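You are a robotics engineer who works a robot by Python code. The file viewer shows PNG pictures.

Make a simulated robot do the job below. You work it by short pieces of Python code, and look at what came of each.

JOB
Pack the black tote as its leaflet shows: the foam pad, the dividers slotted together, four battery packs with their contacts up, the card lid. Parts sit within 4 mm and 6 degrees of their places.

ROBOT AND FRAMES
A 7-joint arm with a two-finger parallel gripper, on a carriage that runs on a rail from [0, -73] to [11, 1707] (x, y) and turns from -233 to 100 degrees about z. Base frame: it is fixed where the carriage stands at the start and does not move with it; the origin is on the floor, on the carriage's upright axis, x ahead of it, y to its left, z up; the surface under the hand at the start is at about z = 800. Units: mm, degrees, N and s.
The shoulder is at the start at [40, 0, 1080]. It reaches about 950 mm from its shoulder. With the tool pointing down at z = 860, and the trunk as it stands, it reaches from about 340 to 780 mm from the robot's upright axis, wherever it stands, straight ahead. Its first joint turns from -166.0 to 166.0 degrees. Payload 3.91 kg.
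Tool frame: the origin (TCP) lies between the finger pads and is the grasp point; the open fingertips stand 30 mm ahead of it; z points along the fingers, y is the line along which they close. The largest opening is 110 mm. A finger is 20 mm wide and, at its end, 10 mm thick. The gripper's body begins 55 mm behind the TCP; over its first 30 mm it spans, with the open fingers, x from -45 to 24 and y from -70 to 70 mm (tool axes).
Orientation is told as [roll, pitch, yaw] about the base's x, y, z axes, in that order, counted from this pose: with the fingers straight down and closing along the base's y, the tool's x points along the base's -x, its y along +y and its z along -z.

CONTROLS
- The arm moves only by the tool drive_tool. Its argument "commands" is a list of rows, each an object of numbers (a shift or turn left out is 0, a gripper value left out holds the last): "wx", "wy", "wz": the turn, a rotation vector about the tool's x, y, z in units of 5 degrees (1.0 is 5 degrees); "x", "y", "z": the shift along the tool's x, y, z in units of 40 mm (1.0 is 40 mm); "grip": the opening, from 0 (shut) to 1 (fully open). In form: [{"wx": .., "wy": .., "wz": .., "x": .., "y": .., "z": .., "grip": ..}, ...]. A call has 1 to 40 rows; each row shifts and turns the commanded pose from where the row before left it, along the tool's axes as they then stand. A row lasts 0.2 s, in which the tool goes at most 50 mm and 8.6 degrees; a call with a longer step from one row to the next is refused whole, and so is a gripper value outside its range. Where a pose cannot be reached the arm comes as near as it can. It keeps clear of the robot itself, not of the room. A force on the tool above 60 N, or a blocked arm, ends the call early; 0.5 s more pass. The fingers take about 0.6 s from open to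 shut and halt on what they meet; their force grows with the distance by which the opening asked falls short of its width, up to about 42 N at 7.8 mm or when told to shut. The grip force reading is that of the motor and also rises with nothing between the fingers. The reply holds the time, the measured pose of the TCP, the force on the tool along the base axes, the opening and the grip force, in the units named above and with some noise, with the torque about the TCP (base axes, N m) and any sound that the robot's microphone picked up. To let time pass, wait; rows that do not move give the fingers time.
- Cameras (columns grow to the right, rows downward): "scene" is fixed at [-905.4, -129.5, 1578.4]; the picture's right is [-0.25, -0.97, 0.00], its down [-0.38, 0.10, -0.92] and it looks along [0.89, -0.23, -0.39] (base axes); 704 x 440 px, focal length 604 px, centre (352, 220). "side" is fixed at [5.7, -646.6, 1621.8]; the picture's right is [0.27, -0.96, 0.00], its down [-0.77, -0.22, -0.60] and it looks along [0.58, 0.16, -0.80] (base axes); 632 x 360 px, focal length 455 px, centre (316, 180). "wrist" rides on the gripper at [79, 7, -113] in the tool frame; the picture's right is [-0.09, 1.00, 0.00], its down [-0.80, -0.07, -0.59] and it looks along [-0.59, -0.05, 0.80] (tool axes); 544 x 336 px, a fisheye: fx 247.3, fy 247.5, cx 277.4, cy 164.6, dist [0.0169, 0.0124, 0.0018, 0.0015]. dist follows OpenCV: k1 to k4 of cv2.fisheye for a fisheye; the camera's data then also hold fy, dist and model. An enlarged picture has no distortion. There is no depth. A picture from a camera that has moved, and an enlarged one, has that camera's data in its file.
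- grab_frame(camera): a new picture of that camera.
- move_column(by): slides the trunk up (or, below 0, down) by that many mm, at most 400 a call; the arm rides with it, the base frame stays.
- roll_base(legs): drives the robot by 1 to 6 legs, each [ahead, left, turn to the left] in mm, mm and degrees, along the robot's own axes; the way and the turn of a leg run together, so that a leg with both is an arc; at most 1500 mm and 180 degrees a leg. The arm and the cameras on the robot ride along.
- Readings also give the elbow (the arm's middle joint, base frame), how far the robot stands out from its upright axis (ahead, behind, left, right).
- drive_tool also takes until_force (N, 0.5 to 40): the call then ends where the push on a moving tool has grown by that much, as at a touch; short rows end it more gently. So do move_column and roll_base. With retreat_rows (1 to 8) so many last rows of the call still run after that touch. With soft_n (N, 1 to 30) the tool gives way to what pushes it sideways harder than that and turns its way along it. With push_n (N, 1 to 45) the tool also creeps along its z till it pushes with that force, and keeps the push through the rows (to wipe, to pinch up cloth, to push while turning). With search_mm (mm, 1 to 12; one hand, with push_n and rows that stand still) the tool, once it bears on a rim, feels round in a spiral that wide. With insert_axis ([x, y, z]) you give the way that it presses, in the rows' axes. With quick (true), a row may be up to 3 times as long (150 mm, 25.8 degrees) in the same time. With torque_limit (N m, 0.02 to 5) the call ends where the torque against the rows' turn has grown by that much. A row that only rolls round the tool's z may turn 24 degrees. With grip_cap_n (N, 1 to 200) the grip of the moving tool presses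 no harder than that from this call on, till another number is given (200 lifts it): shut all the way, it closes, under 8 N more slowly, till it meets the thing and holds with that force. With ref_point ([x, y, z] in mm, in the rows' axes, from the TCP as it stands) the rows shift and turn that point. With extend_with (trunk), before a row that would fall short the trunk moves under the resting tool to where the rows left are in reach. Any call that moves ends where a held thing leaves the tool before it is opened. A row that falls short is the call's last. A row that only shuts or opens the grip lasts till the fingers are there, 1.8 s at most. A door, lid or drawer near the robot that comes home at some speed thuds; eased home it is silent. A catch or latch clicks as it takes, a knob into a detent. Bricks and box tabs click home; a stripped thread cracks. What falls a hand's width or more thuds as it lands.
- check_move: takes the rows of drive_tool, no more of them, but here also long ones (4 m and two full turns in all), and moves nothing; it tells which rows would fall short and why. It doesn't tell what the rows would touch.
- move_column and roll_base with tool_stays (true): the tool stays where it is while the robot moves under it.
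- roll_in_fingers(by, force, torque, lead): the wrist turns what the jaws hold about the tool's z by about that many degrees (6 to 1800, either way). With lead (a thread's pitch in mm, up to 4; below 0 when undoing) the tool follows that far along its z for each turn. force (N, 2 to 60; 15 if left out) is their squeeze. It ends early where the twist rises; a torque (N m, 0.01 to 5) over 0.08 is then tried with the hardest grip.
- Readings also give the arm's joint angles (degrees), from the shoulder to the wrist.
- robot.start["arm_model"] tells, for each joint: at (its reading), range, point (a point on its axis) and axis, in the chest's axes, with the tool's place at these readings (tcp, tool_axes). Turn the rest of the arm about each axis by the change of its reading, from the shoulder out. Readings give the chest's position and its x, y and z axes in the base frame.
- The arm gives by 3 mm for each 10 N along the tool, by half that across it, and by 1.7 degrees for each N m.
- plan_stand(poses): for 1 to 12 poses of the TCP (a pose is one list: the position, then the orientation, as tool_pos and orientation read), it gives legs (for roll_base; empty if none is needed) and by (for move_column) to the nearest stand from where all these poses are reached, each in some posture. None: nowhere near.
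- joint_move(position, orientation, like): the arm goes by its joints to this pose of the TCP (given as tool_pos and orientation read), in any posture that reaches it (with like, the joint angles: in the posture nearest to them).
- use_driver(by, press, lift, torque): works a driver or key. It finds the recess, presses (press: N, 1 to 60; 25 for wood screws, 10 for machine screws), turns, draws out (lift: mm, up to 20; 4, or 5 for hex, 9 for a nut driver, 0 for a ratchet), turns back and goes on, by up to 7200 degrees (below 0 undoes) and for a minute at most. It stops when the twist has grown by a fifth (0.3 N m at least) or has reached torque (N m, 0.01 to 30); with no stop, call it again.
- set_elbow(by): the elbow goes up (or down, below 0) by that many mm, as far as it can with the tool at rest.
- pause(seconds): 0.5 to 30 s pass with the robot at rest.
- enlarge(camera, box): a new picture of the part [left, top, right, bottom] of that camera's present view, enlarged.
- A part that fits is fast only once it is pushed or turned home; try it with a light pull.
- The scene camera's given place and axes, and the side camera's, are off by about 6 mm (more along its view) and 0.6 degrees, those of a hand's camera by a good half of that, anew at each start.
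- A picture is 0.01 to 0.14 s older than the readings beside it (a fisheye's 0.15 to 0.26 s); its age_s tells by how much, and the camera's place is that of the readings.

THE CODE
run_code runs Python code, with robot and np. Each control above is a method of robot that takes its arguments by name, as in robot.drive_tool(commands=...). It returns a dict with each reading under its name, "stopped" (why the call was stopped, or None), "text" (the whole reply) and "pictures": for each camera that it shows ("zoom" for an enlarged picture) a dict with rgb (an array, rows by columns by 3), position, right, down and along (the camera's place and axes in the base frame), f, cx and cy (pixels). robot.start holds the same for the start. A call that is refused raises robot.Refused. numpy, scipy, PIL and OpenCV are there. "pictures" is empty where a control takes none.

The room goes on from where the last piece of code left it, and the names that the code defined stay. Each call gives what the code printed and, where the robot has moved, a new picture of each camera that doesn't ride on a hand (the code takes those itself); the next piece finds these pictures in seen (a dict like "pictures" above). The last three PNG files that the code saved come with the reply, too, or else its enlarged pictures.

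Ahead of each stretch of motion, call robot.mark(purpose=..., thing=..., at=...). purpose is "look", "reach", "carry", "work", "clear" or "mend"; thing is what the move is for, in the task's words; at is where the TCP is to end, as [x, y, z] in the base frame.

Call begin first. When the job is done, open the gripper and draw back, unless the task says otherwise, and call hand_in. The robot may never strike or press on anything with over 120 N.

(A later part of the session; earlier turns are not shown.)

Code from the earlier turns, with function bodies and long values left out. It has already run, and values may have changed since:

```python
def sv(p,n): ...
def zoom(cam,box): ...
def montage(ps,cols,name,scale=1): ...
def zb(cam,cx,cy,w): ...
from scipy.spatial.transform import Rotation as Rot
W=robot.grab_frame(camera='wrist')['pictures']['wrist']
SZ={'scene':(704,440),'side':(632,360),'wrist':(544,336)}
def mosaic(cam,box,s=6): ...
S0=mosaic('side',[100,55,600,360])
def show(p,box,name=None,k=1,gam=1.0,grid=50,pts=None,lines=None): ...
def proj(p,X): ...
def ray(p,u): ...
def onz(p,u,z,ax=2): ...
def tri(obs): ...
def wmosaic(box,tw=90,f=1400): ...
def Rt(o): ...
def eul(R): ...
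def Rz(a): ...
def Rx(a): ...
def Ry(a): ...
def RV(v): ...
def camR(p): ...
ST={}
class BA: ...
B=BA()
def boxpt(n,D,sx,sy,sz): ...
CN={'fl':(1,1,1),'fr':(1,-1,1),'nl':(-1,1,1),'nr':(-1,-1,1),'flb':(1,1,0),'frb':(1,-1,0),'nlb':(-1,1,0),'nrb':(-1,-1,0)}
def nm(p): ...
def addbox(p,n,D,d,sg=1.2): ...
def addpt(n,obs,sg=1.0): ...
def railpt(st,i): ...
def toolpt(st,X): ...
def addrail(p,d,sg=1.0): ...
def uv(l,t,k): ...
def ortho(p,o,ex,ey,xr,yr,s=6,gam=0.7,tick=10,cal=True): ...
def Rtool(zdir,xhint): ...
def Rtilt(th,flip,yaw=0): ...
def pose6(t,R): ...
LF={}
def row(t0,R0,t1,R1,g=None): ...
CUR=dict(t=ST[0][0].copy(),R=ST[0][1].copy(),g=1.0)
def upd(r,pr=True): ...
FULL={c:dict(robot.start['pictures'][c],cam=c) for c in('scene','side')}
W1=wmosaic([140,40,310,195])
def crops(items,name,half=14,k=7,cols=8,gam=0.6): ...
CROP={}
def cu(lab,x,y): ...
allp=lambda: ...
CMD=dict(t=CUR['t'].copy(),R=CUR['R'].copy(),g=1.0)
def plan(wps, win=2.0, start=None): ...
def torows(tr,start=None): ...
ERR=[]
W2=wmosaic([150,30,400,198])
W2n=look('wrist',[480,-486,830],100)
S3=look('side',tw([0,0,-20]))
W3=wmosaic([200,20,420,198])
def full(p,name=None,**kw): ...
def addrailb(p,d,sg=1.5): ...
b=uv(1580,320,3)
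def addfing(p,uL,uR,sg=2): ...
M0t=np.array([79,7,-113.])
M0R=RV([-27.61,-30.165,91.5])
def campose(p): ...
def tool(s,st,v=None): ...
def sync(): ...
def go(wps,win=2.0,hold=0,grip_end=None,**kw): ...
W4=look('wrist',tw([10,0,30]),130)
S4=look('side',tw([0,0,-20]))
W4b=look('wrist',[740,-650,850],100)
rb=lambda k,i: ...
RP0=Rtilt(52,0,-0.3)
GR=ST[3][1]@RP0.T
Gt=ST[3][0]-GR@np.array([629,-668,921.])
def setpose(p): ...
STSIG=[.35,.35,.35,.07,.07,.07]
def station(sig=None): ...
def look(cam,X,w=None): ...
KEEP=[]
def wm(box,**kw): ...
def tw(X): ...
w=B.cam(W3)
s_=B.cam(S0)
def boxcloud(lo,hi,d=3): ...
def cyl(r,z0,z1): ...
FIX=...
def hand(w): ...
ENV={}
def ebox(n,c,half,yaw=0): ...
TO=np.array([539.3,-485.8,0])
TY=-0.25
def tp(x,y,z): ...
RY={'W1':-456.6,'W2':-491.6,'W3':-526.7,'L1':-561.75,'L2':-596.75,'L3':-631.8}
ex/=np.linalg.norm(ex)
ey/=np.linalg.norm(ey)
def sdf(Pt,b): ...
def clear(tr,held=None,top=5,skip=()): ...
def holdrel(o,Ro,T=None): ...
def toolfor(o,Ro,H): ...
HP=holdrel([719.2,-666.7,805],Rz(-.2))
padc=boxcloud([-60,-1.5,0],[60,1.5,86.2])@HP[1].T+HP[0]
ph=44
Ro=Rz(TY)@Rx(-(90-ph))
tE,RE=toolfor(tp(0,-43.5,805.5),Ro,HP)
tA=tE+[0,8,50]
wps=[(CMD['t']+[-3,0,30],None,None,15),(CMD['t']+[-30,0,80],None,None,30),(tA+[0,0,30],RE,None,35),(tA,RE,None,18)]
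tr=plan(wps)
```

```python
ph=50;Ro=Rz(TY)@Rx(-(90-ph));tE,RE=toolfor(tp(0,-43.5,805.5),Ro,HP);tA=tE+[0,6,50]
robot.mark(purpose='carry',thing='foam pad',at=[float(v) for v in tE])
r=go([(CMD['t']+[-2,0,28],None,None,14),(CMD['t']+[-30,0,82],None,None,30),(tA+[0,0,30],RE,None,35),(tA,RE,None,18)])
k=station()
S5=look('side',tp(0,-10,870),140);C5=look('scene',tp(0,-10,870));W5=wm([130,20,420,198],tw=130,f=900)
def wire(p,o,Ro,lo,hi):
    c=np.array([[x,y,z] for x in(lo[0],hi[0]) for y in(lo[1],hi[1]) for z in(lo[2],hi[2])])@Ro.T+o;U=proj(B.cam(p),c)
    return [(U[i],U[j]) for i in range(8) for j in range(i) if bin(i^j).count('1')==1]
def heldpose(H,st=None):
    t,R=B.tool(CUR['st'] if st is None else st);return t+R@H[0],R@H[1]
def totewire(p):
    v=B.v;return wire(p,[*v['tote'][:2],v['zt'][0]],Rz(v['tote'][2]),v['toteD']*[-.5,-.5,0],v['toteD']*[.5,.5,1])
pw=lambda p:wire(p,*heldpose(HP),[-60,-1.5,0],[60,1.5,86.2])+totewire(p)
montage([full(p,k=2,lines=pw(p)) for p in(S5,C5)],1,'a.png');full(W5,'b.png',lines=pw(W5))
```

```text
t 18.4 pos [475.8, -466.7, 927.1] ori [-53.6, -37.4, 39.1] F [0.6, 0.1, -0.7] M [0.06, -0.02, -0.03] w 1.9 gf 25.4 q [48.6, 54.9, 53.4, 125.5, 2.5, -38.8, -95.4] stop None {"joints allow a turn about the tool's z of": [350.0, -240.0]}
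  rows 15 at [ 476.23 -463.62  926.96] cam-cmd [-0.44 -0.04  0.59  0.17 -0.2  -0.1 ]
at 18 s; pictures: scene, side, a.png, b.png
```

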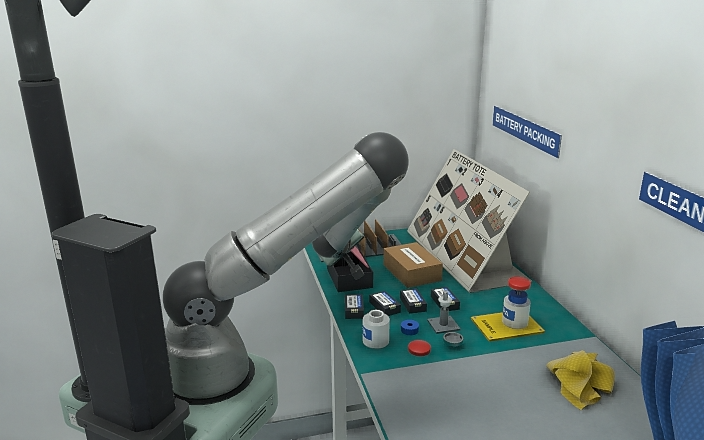

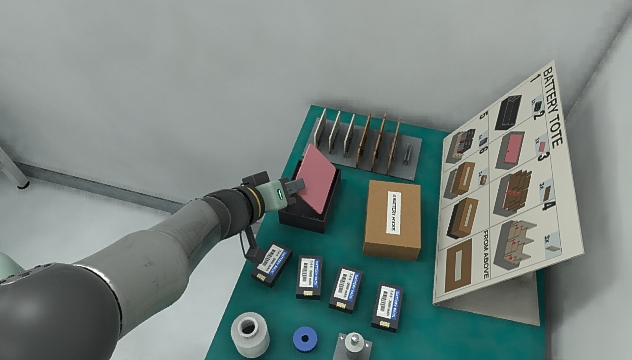

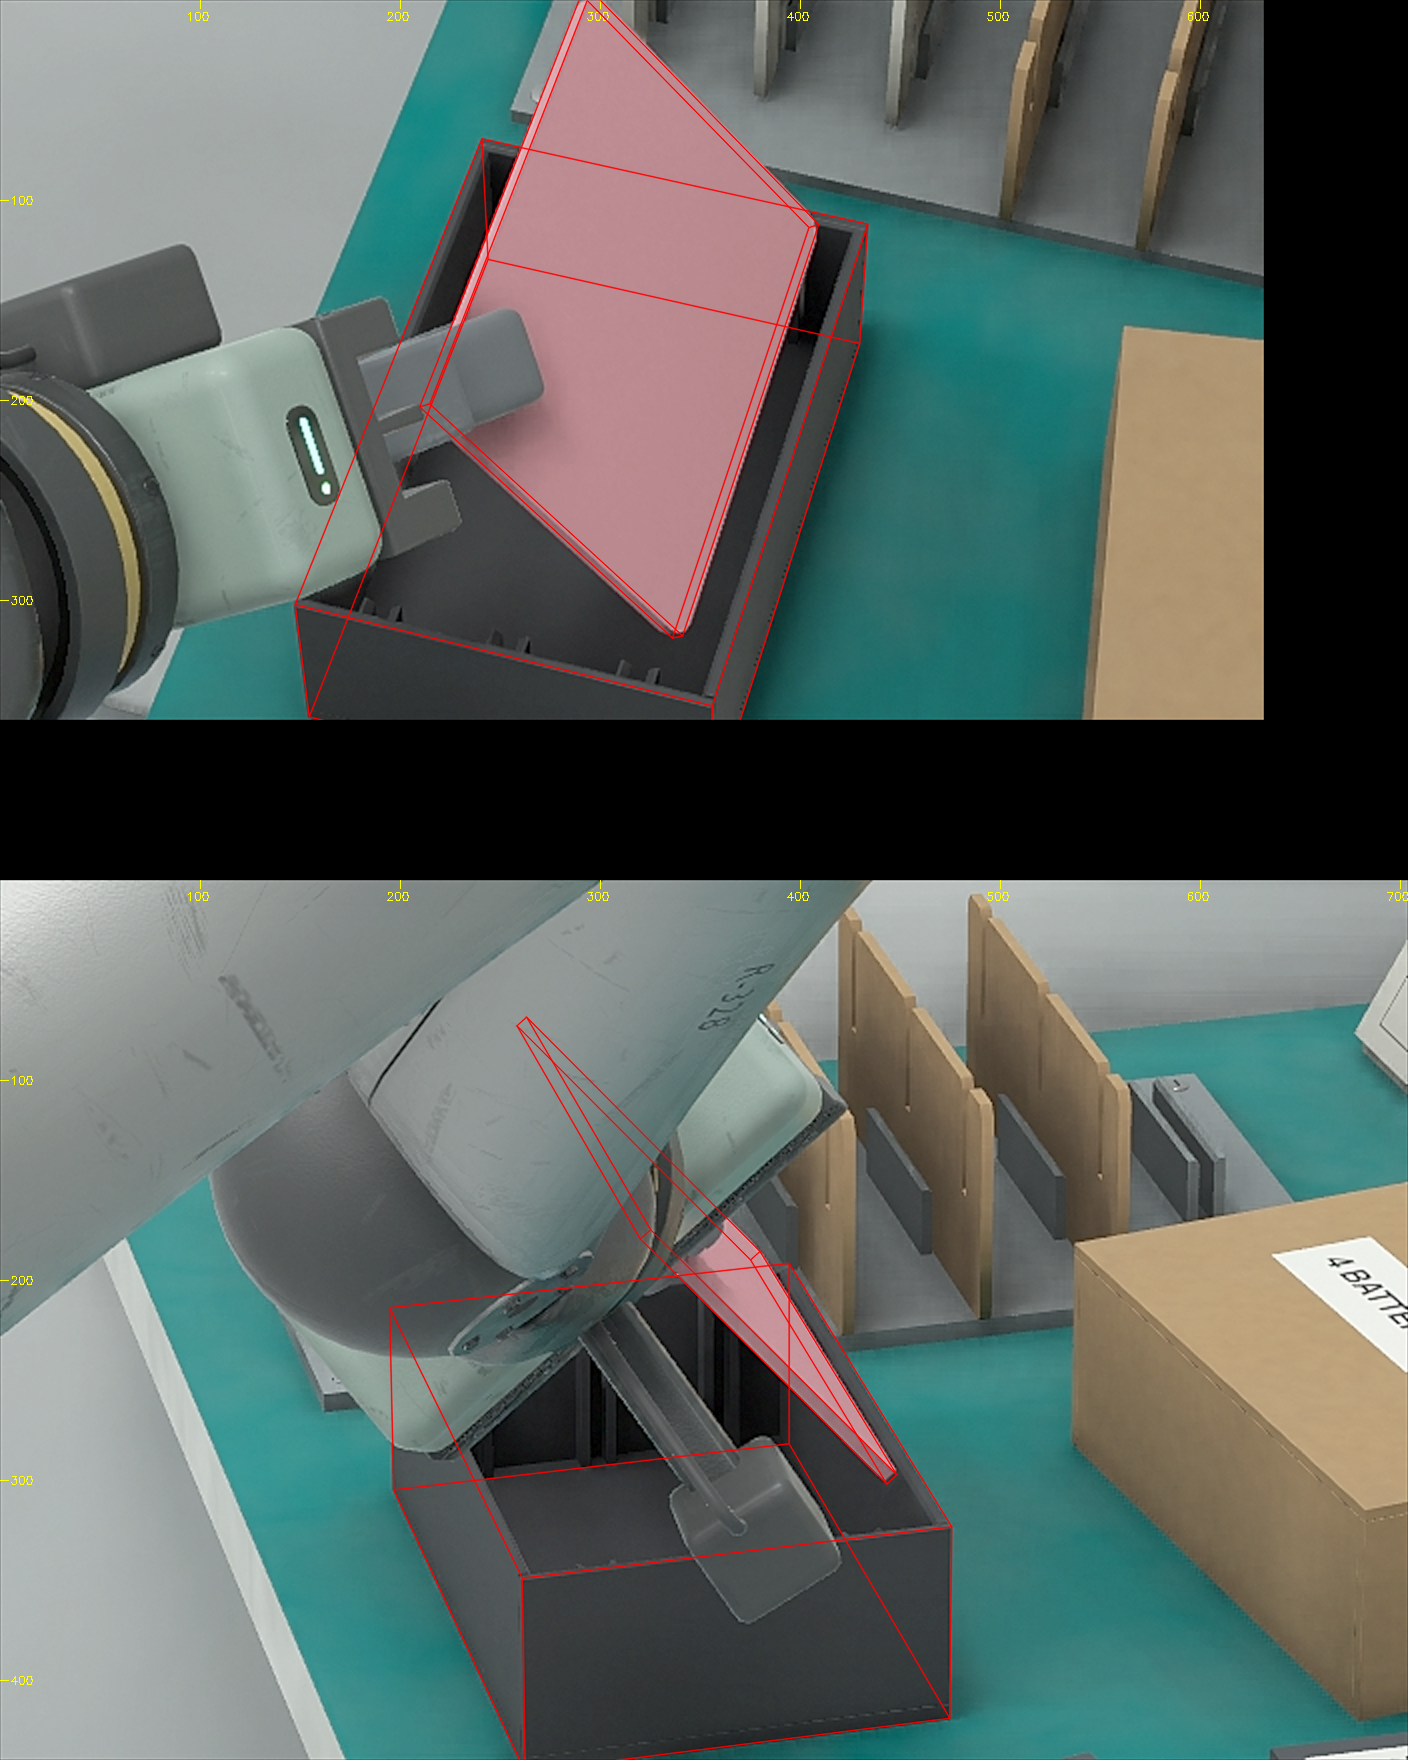

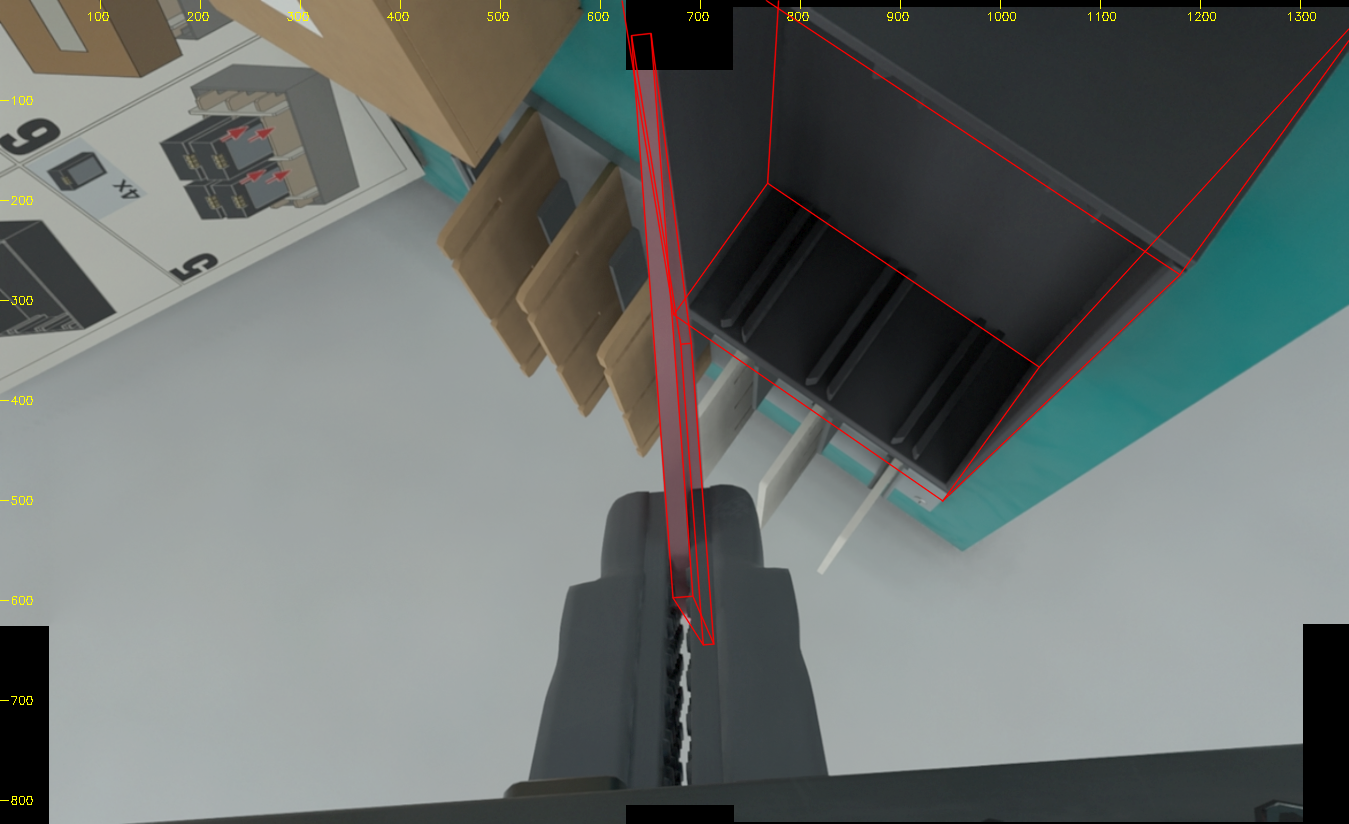

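```python
def PT(n):
    if isinstance(n,tuple): return boxpt(n[0],{'tote':'toteD','lid':'lidD'}.get(n[0],'packD'),*CN[n[1]])(B.v)
    return B.v[n]
def lab(n): return n if isinstance(n,str) else n[0]+'.'+n[1]
def addc(n,x,y,sg=1.2,pre=''):
    p=CROP[pre+lab(n)][0];u=cu(pre+lab(n),x,y)
    if isinstance(n,tuple): addbox(p,n[0],{'tote':'toteD','lid':'lidD'}.get(n[0],'packD'),{n[1]:u},sg)
    else: addpt(n,[(p,u)],sg)
W5b=look('wrist',tp(-65,-40,850),100)
crops([(lab(n),W5,PT(n)) for n in[('tote','nl'),('tote','fl'),'tab','scr2','L1f','L2f','L3f','w1f',('lid','fl'),'lfbl','lab1']]+[('tote.nr',W5b,PT(('tote','nr')))],'a.png',half=24,k=6,cols=4)
full(W5b,'b.png',k=2,lines=pw(W5b))
```

```text
at 18 s; pictures: a.png, b.png
```

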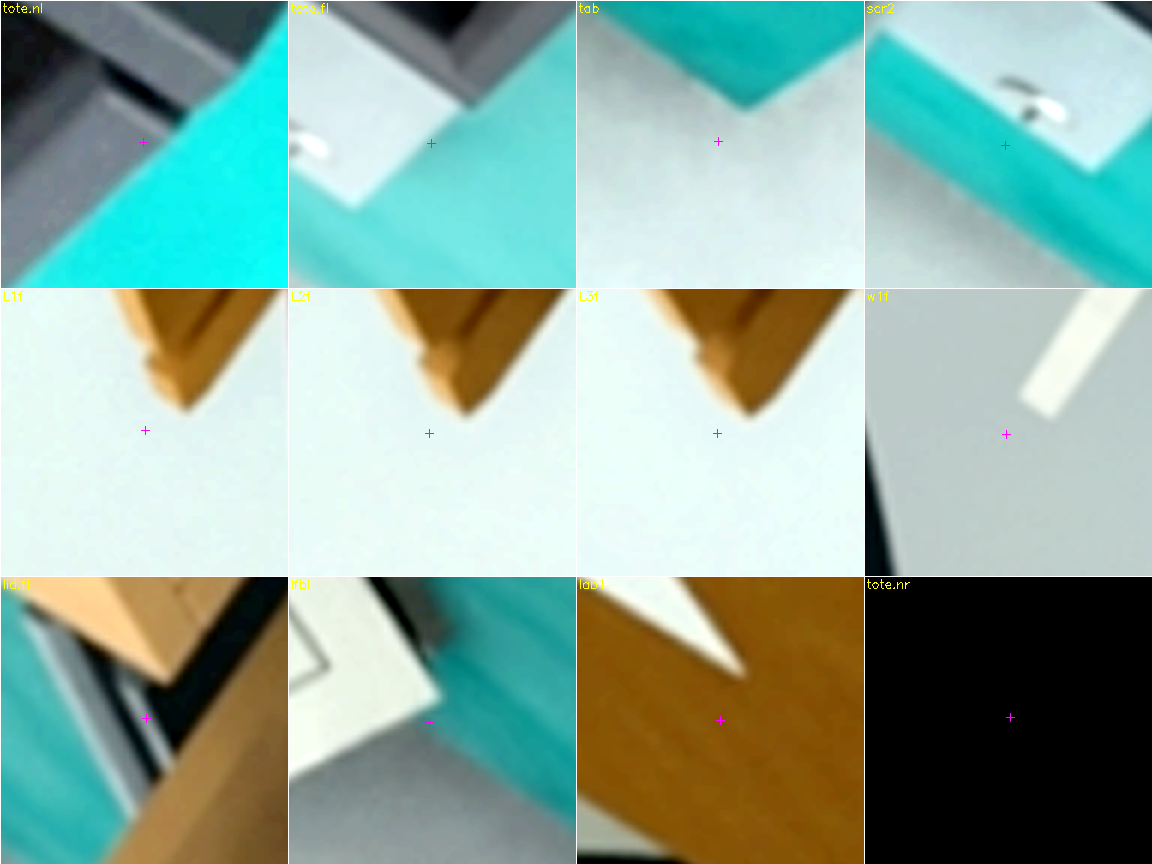

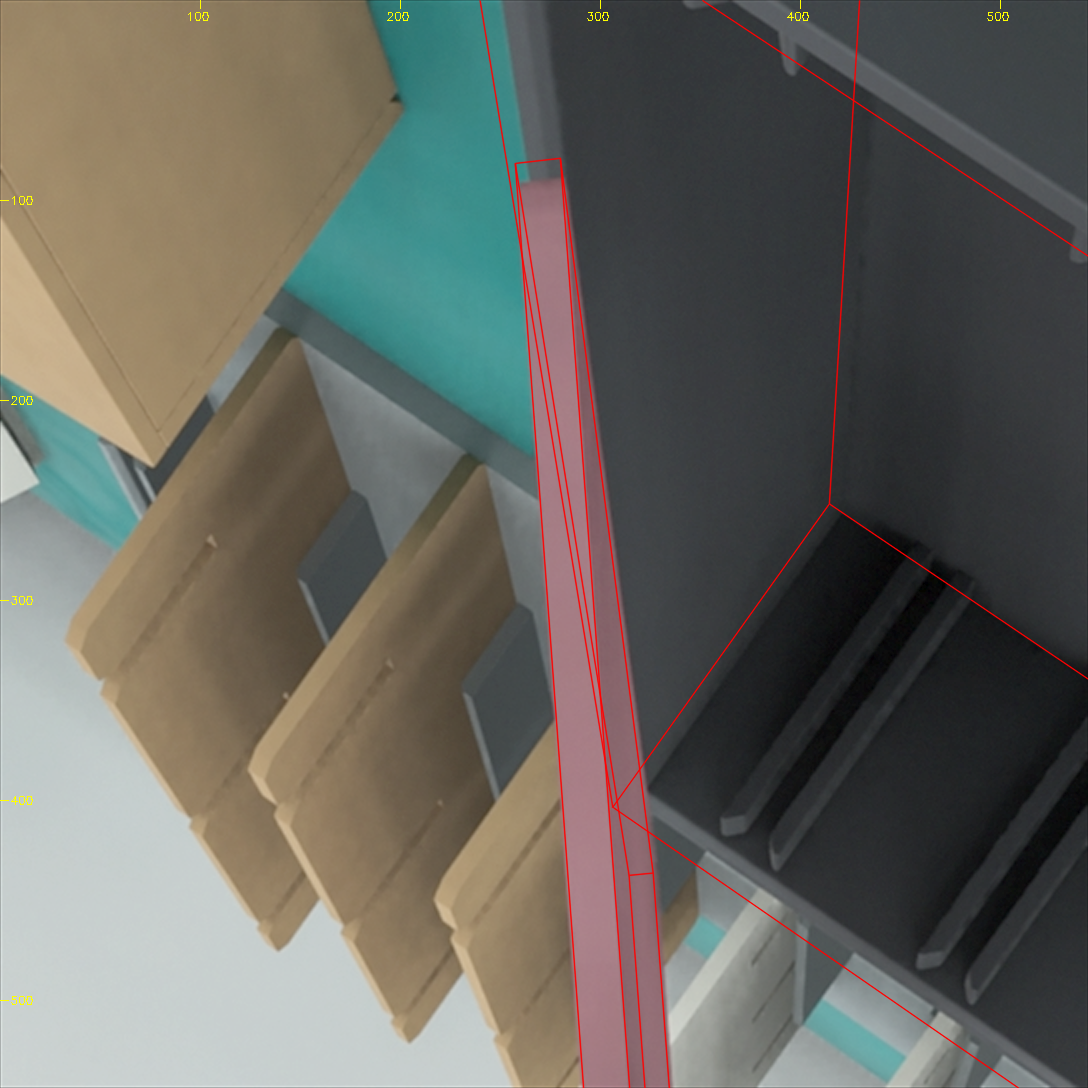

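```python
for n,u in [(('tote','nl'),(240,76)),(('tote','fl'),(472,111)),('tab',(747,112)),('L1f',(177,404)),('L2f',(457,410)),('L3f',(741,411)),('w1f',(1034,409)),(('lid','fl'),(168,688)),('lfbl',(444,698)),('lab1',(748,681))]: addc(n,*u,sg=0.9)
B.pr['st5']=(np.zeros(6),np.array([.8,.8,.8,.2,.2,.2]))
B.solve();B.rep('wrist','m0','st1','st2','st3','st4','st5','zt','tote','toteD','L1b','L2b','L3b')
S5b=look('side',tp(30,0,880));S5c=look('side',tp(-30,-20,860))
montage([full(p,k=2.4,lines=pw(p)[:12]) for p in(S5b,S5c)],1,'a.png')
print(heldpose(HP)[0],tp(0,-43.5+6,855.5))
```

```text
cost 74.3259388589255 n 707
  big ('side0_0', 'tote', 'nl') [-0.16  2.68]
  big ('scene0_1', 'tote', 'fr') [ 2.66 -0.33]
  big f3 [ 1.92 -3.81]
wrist [ 0.47  1.89  6.35 -0.04 -0.03  0.26 -0.01] +- [0.33 0.49 0.69 0.09 0.07 0.06 0.16]
m0 [ 0.05 -0.07  0.11 -0.01 -0.   -0.01] +- [0.29 0.29 0.3  0.04 0.04 0.04]
st1 [-0.09 -0.49 -0.48 -0.11 -0.17 -0.11] +- [0.64 0.52 0.46 0.07 0.08 0.08]
st2 [-0.18  0.47 -0.06  0.23  0.13  0.17] +- [0.3  0.29 0.27 0.07 0.07 0.07]
st3 [-0.17 -0.43  0.13 -0.07 -0.07 -0.04] +- [0.3  0.27 0.26 0.06 0.06 0.06]
st4 [ 0.2   0.14 -0.18 -0.03  0.04 -0.02] +- [0.32 0.27 0.27 0.07 0.07 0.06]
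st5 [ 0.59 -0.54  1.27  0.11 -0.23  0.  ] +- [0.46 0.47 0.48 0.1  0.1  0.09]
zt [799.3] +- [0.69]
tote [ 539.47 -485.75   -0.28] +- [0.73 0.46 0.09]
toteD [140.73  96.92  47.68] +- [0.44 0.26 0.28]
L1b [ 715.19 -561.79  862.51] +- [0.97 0.54 0.64]
L2b [ 715.17 -596.8   862.54] +- [1.05 0.49 0.64]
L3b [ 714.55 -631.91  862.55] +- [1.11 0.45 0.62]
[ 540.04 -523.81  856.87] [ 539.14 -523.3   855.5 ]
at 18 s; pictures: a.png
```

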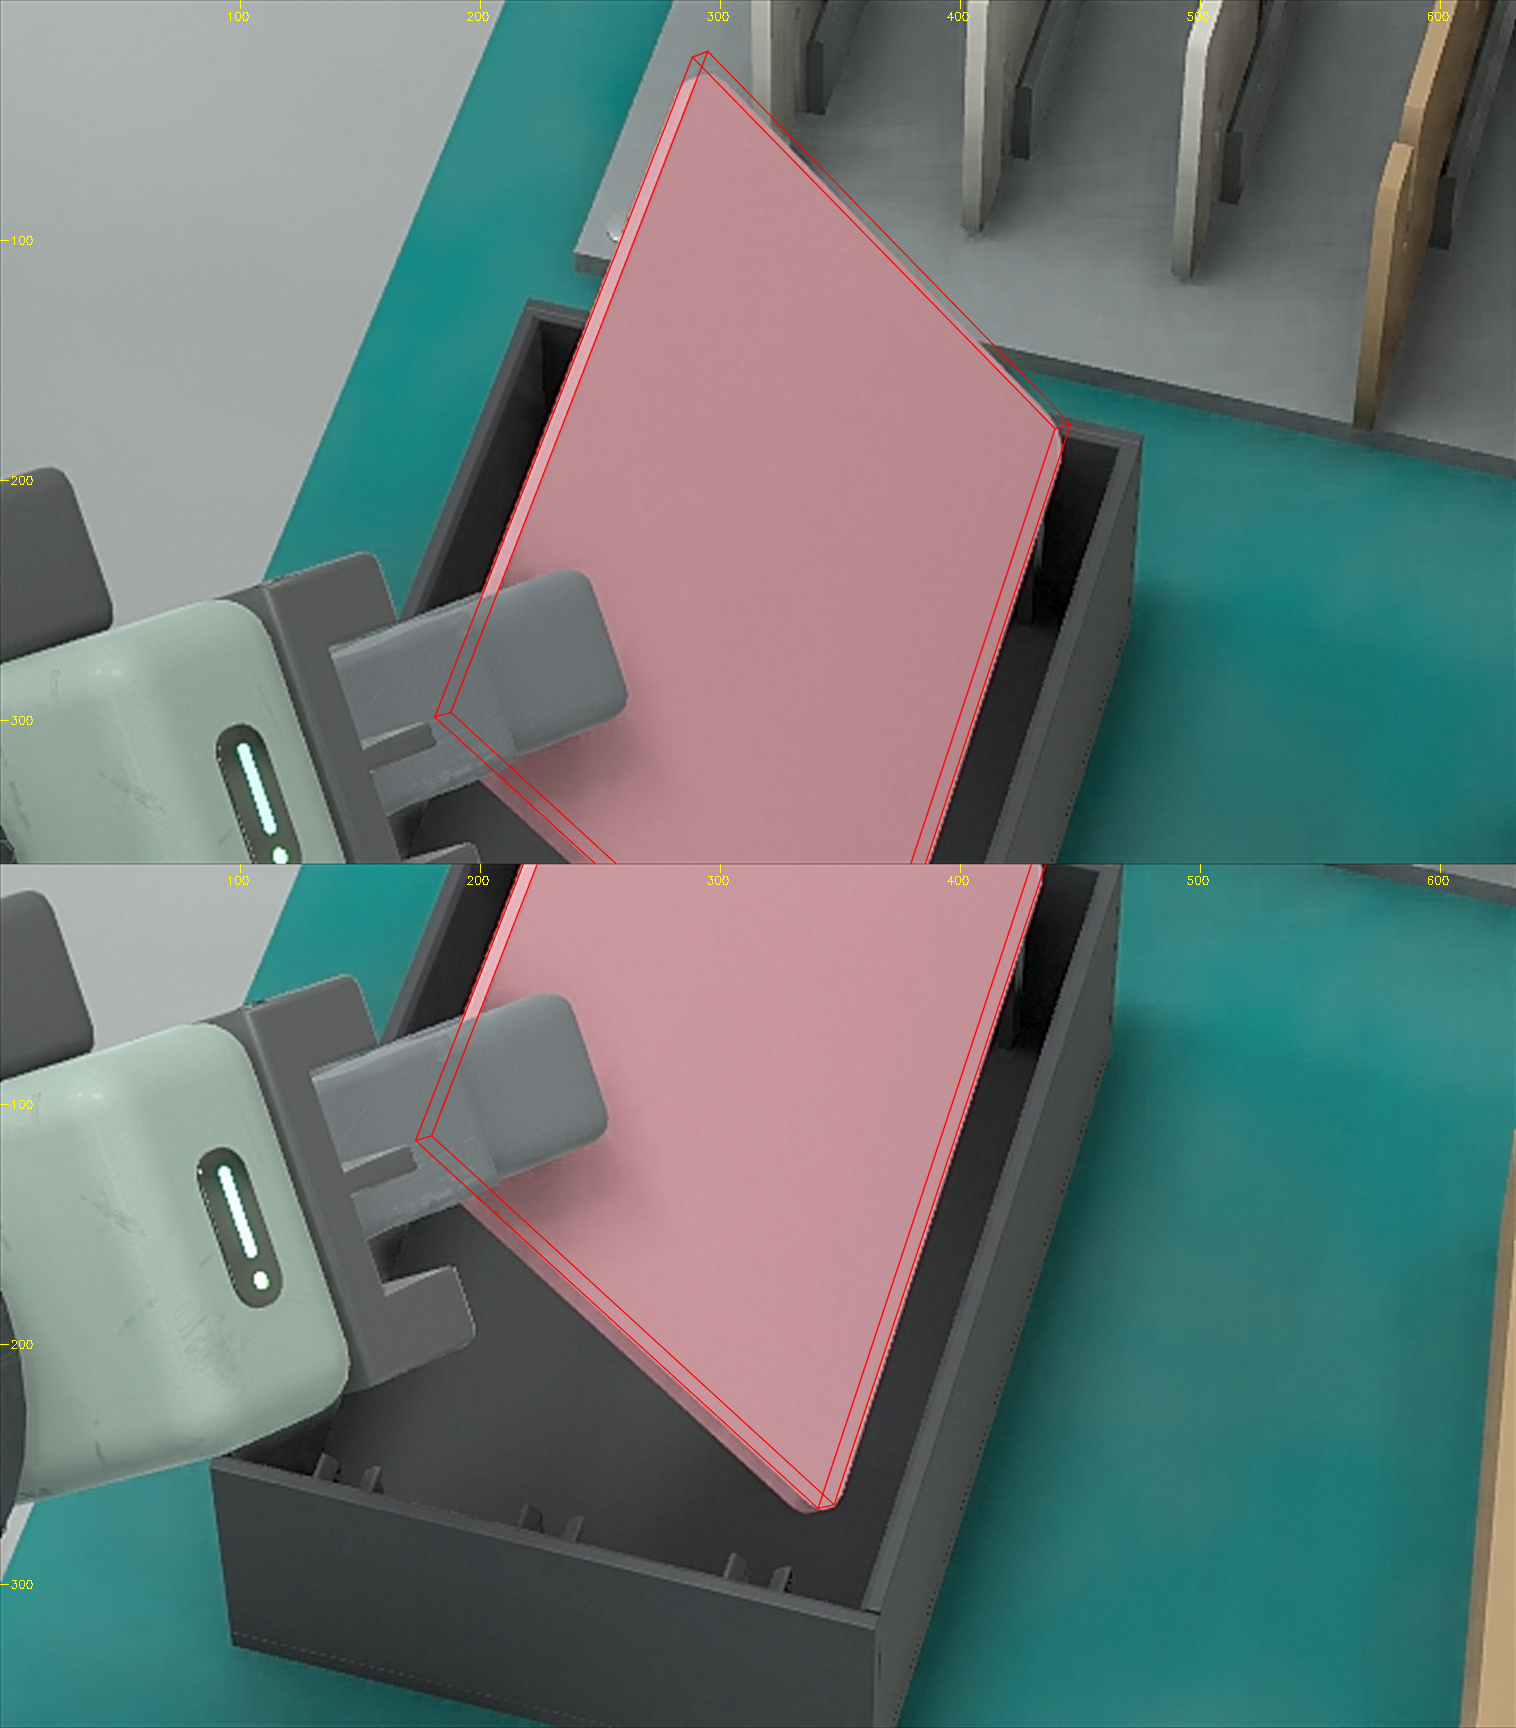

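```python
from scipy.ndimage import map_coordinates, gaussian_filter
def edgepts(p,A,Bq,feat,sign=0,n=8,rng=7,span=(0.1,0.9)):
    U=proj(B.cam(p),[A,Bq]);d=U[1]-U[0];d/=np.linalg.norm(d);nn=np.array([-d[1],d[0]])
    F=gaussian_filter(feat(p['rgb'].astype(float)),0.8);out=[]
    for s in np.linspace(*span,n):
        u=proj(B.cam(p),np.array(A)*(1-s)+np.array(Bq)*s)[0]
        if not(rng+4<u[0]<F.shape[1]-rng-4 and rng+4<u[1]<F.shape[0]-rng-4): continue
        o=np.arange(-rng,rng+.01,.2);pr=np.mean([map_coordinates(F,[u[1]+o*nn[1]+j*d[1]-.5,u[0]+o*nn[0]+j*d[0]-.5],order=3,prefilter=False) for j in range(-3,4)],0)
        g=np.gradient(pr);g=np.abs(g) if sign==0 else g*sign;out.append(u+nn*o[np.argmax(g)])
    return np.array(out)
pink=lambda I:np.clip((I[...,0]-I[...,1]),0,25)
B.par('hp',[0,0,0,0,0,0],[1,.3,.5,.3,.3,.3]);B.par('padD',[120.5,86.2],2)
def heldseg(st,H,n,fa,fb):
    def fn(v):
        t,R=B.tool(st,v);o=t+R@H[0];Ro=R@H[1];o=o+Ro@v[n][:3];Ro=Ro@RV(v[n][3:]);return np.array([o+Ro@np.array(fa(v)),o+Ro@np.array(fb(v))])
    return fn
pc=lambda sx,sy,sz:(lambda v:[sx*v['padD'][0]/2,sy*1.5,sz*v['padD'][1]])
vis={}
for p,a,b,span in[(S5b,(-1,1,1),(1,1,1),(.3,.9)),(S5b,(1,-1,1),(1,-1,0),(.1,.9)),(S5c,(1,-1,0),(-1,-1,0),(.1,.9)),(S5c,(-1,1,0),(-1,1,1),(.1,.8)),(C5,(1,-1,0),(-1,-1,0),(.15,.9)),(C5,(-1,1,0),(-1,1,1),(.1,.6)),(C5,(1,-1,0),(1,-1,1),(.07,.13)),(W5b,(-1,-1,0),(-1,-1,1),(.05,.25))]:
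    fn=heldseg(5,HP,'hp',pc(*a),pc(*b));pts=edgepts(p,*fn(B.v),pink,span=span,n=5);vis.setdefault(id(p),[]).extend(pts)
    B.obs[(nm(p),'pad',a,b)]=(p,fn,pts,1.2)
B.solve();B.rep('st5','hp','padD','zt','tote','toteD')
print(heldseg(5,HP,'hp',pc(-1,0,0),pc(1,0,0))(B.v),heldseg(5,HP,'hp',pc(-1,0,1),pc(1,0,1))(B.v))
montage([full(p,pts=vis[id(p)]) for p in(S5b,S5c,C5,W5b)],2,'a.png')
```

```text
cost 87.20941385328223 n 755
  big ('side0_0', 'tote', 'nl') [-0.22  2.87]
  big f3 [ 1.46 -3.5 ]
st5 [ 1.09 -0.64  0.74  0.11 -0.27 -0.12] +- [0.44 0.44 0.43 0.1  0.09 0.09]
hp [-1.79  0.33 -0.94 -0.1   0.01  0.13] +- [0.61 0.17 0.42 0.23 0.21 0.13]
padD [121.73  87.52] +- [0.49 0.43]
zt [799.77] +- [0.63]
tote [ 539.93 -485.94   -0.3 ] +- [0.69 0.46 0.09]
toteD [140.8   96.79  47.34] +- [0.44 0.25 0.27]
[[ 477.81 -524.07  855.24]
 [ 599.54 -524.65  855.58]] [[ 477.89 -467.82  922.29]
 [ 599.62 -468.4   922.63]]
at 18 s; pictures: a.png
```

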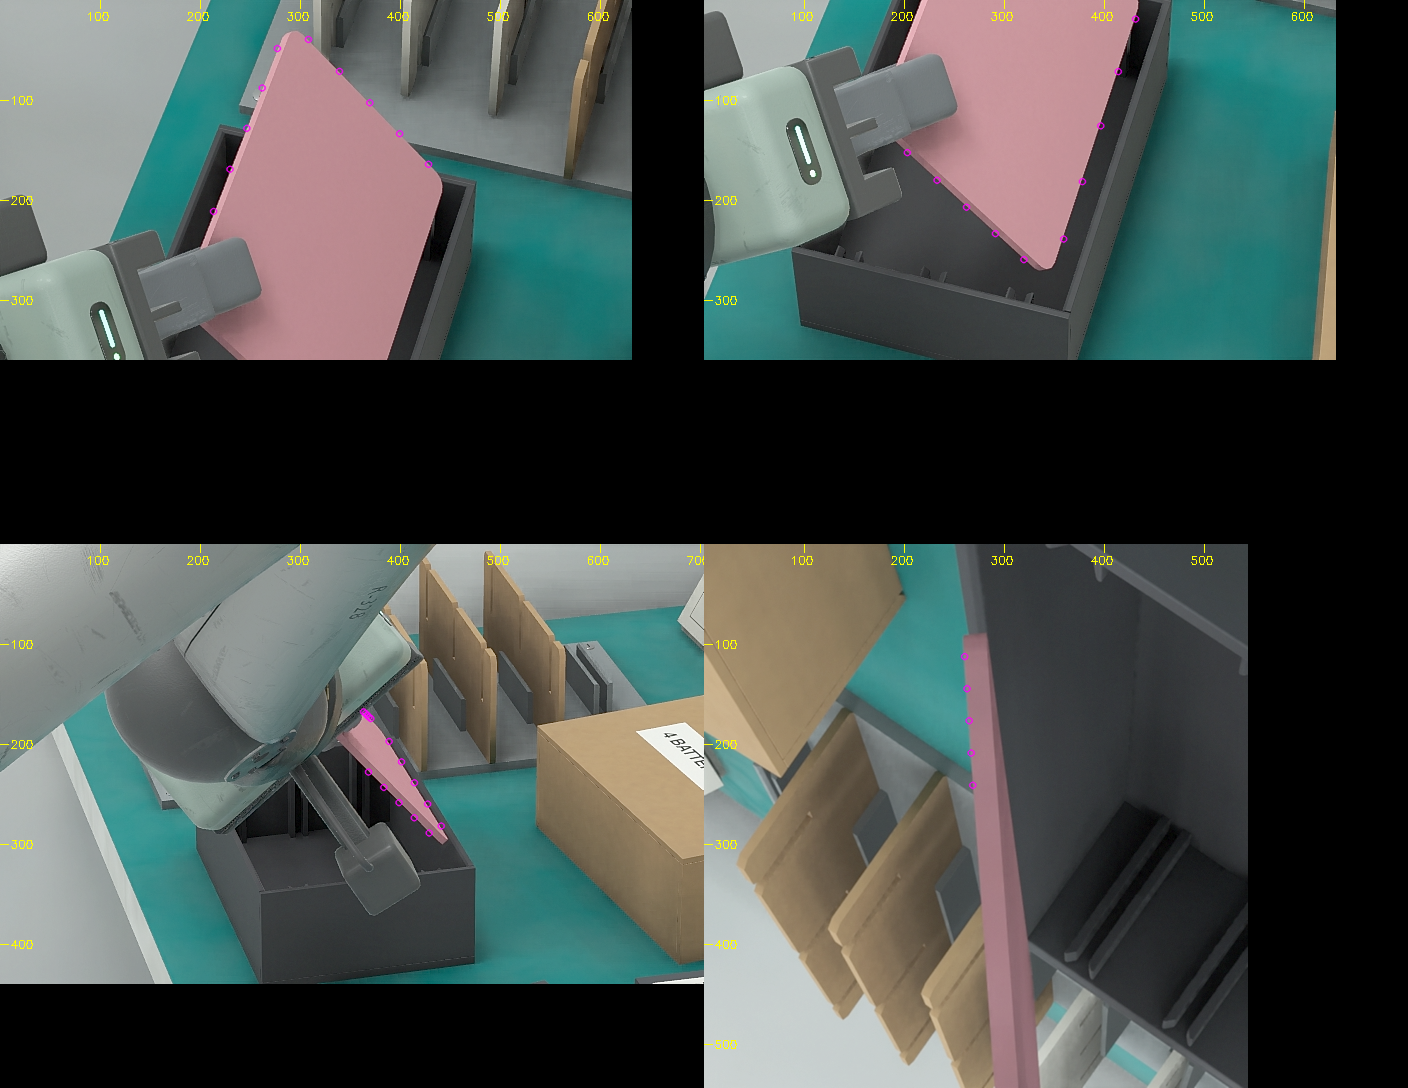

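```python
t0=CMD['t'].copy();tE=t0+[1.4,-5,-49.6]
r=go([(t0+[1.4,-1,-8],None,None,6),(tE,None,None,6)],win=1.5,until_force=5)
k=station()
S6=look('side',tp(0,0,835),130);C6=look('scene',tp(0,-10,850));W6=look('wrist',tw([10,10,20]),150)
montage([full(p) for p in(S6,C6,W6)],2,'a.png')
```

```text
t 21.0 pos [478.3, -469.3, 876.6] ori [-53.6, -37.4, 39.1] F [-0.4, 0.6, 0.3] M [0.01, -0.03, -0.01] w 1.9 gf 25.5 q [46.8, 62.6, 50.0, 122.7, -2.2, -41.9, -96.6] stop None {"joints allow a turn about the tool's z of": [350.0, -230.0]}
  rows 10 at [ 478.24 -469.59  877.38] cam-cmd [ 0.17 -1.01  0.61  0.16 -0.16 -0.05]
at 21 s; pictures: scene, side, a.png
```

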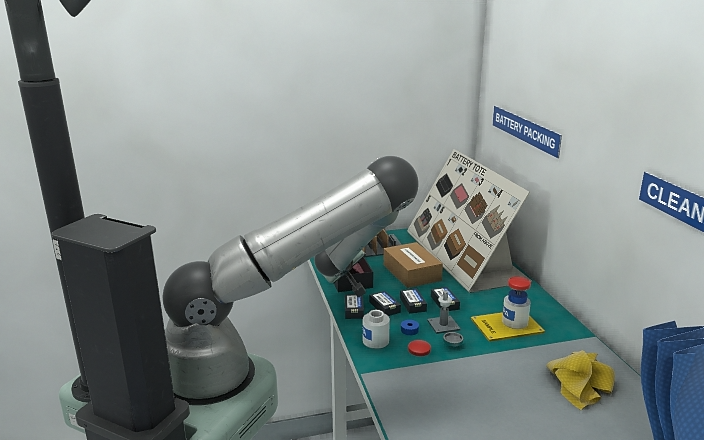

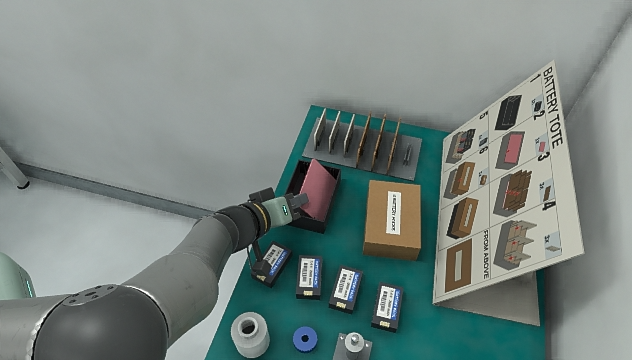

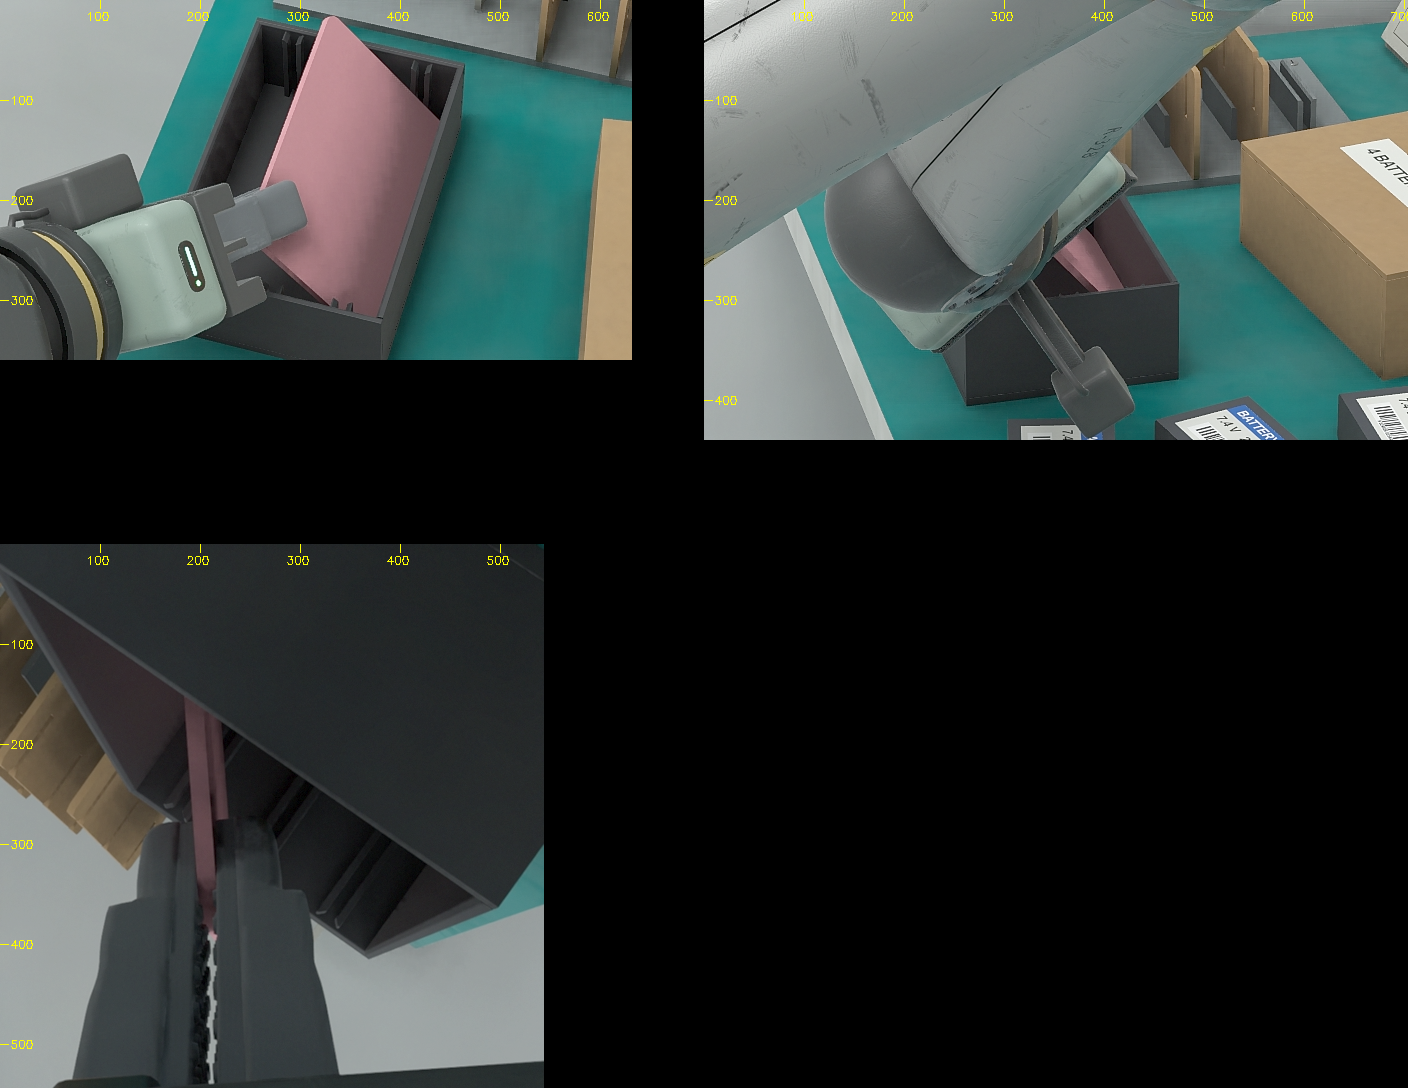

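```python
t0=CMD['t'].copy()
wps=[(t0+[-3,20,13],None,13,10),(t0+[-3,26,45],None,16,20)]
print(clear(plan(wps,start=dict(CMD,g=13/110))))
robot.mark(purpose='clear',thing='foam pad',at=[float(v) for v in wps[-1][0]])
def go(wps,win=2.0,hold=0,grip_end=None,grip_first=None,**kw):
    tr=[];s=dict(CMD)
    if grip_first is not None: s['g']=grip_first/110;tr=[(s['t'],s['R'],s['g'])]
    if wps: tr+=plan(wps,win,start=s)
    last=tr[-1] if tr else (CMD['t'],CMD['R'],CMD['g']);tr+= [last]*hold
    if grip_end is not None: tr+=[(last[0],last[1],grip_end/110)]
    rows=torows(tr)
    rows=[{k:(0.0 if abs(v)<1e-7 else v) for k,v in r.items()} for r in rows]
    assert len(rows)<=40,len(rows)
    r=upd(robot.drive_tool(commands=rows,**kw));sync()
    CMD.update(t=tr[-1][0],R=tr[-1][1],g=tr[-1][2])
    CUR['t']=(CUR['t']+np.array(r['tool_pos']))/2
    e=np.r_[CUR['t']-CMD['t'],Rot.from_matrix(CUR['R']@CMD['R'].T).as_rotvec(degrees=True)];print('  rows',len(rows),'at',CUR['t'],'meas-cmd',e)
    if r['stopped']: print(r['text']);CMD.update(t=CUR['t'].copy(),R=CUR['R'].copy())
    else: ERR.append(e)
    return r
r=go(wps,grip_first=13)
k=station()
S7=look('side',tp(0,0,830),125)
full(S7,'a.png',k=2)
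```

```text
[(('fp', 'wn'), 5.4), (('fp', 'wl'), 15.3), (('fm', 'wn'), 21.7), (('cam', 'p1'), 37.6), (('fm', 'wr'), 41.0)]
t 23.1 pos [475.6, -443.4, 921.8] ori [-53.9, -37.1, 39.3] F [-0.9, -0.1, -0.2] M [0.01, 0.0, 0.01] w 15.9 gf 0.1 q [47.1, 55.5, 53.4, 128.1, 3.6, -42.9, -96.2] stop None {"joints allow a turn about the tool's z of": [350.0, -230.0]}
  rows 7 at [ 475.81 -443.37  921.63] meas-cmd [ 0.74 -0.79 -0.14 -0.09 -0.01 -0.11]
at 23 s; pictures: scene, side, a.png
```

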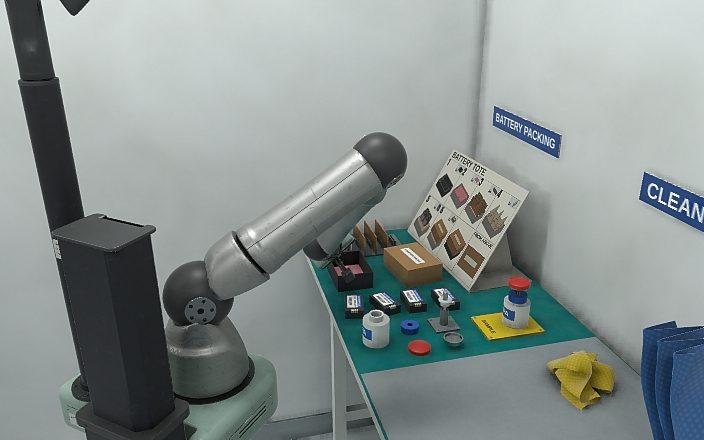

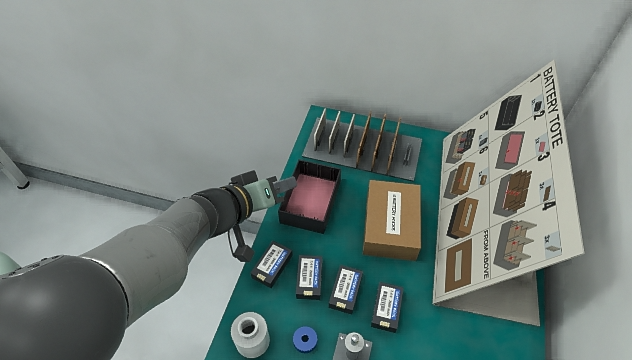

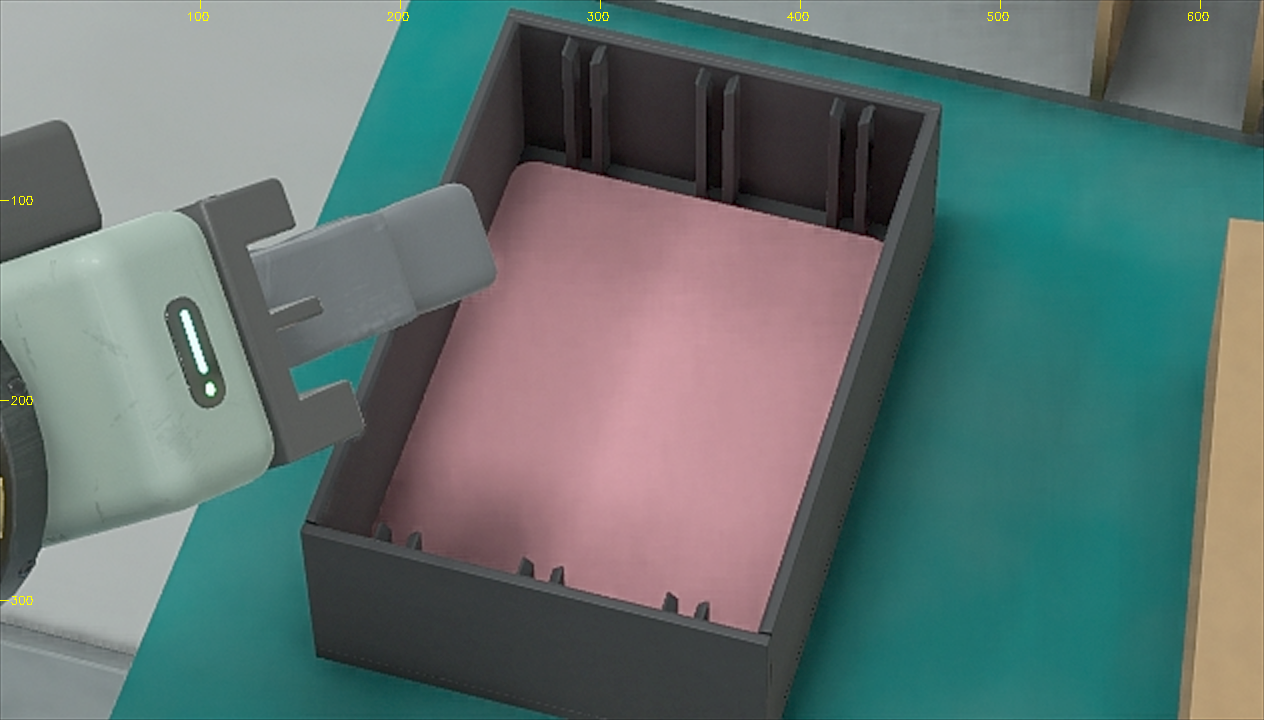

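```python
TO=np.array([*B.v['tote'][:2],0]);TY=B.v['tote'][2]
C7=look('scene',tp(0,0,830))
for p in(S7,C7):
    pts=edgepts(p,tp(60,35,806.7),tp(60,-35,806.7),pink,n=5);print(np.array([onz(B.cam(p),u,806.7)-TO for u in pts])[:,:2].T)
pts=edgepts(S7,tp(-40,44,806.7),tp(55,44,806.7),pink,n=5);print(np.array([onz(B.cam(S7),u,806.7)-TO for u in pts])[:,:2].T)
def sheetgrasp(y,xc,th,depth=15,top=862.9):
    R=Rtilt(th,0,-0.25);return np.array([xc,y-(xc-719.2)*0.004,top-depth])-R@[10,0,30],R
B.rep('L1a','L1b','L1c','L2a','L2b','L2c','L3a','L3b','L3c')
tG,RG=sheetgrasp(-561.9,699,35);print(tG)
robot.mark(purpose='reach',thing='long divider',at=[float(v) for v in tG])
wps=[(tG+[-40,0,52],RG,20,38),(tG-RG[:,2]*25,RG,20,20)]
tr=plan(wps);print(clear(tr),robot.check_move(commands=torows(tr+[(tG,RG,.2)]))['text'])
r=go(wps);k=station()
W8=wm([170,40,420,198]);full(W8,'a.png')
```

```text
[[ 61.91  61.84  61.98  61.68  61.6 ]
 [ 27.87  13.86  -0.14 -14.17 -28.19]]
[[ 62.2   57.    62.06  62.4   62.33]
 [ 27.33  14.24  -0.71 -14.8  -28.82]]
[[-30.03 -11.03   7.96  26.19  45.96]
 [ 45.65  45.47  45.3   40.7   45.03]]
L1a [ 767.52 -562.08  862.77] +- [1.05 0.55 0.63]
L1b [ 715.34 -562.03  862.88] +- [0.93 0.53 0.6 ]
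L1c [ 663.14 -561.88  863.07] +- [0.77 0.48 0.57]
L2a [ 767.5  -597.05  862.77] +- [1.11 0.51 0.63]
L2b [ 715.25 -596.97  862.92] +- [1.01 0.49 0.61]
L2c [ 663.2 -596.6  862.8] +- [0.91 0.48 0.6 ]
L3a [ 767.58 -632.16  862.63] +- [1.12 0.47 0.59]
L3b [ 714.63 -632.    862.92] +- [1.07 0.44 0.58]
L3c [ 662.72 -631.63  862.89] +- [1.05 0.43 0.65]
[ 689.98 -561.78  878.21]
[(('fp', 'L1'), 10.0), (('fm', 'L1'), 10.2), (('fm', 'L2'), 14.1), (('fp', 'W3'), 14.4), (('fp', 'wl'), 43.1)] every row is in reach
t 25.4 pos [673.8, -562.4, 899.7] ori [-0.3, -34.9, -0.1] F [-0.4, 0.0, 0.0] M [0.02, 0.0, -0.01] w 18.6 gf 0.1 q [0.4, 66.5, 0.8, 50.5, 33.8, 40.4, -63.0] stop None {"joints allow a turn about the tool's z of": [240.0, -140.0]}
  rows 10 at [ 674.36 -562.43  898.82] meas-cmd [-1.28 -0.71  0.13 -0.25  0.2  -0.04]
at 25 s; pictures: scene, side, a.png
```

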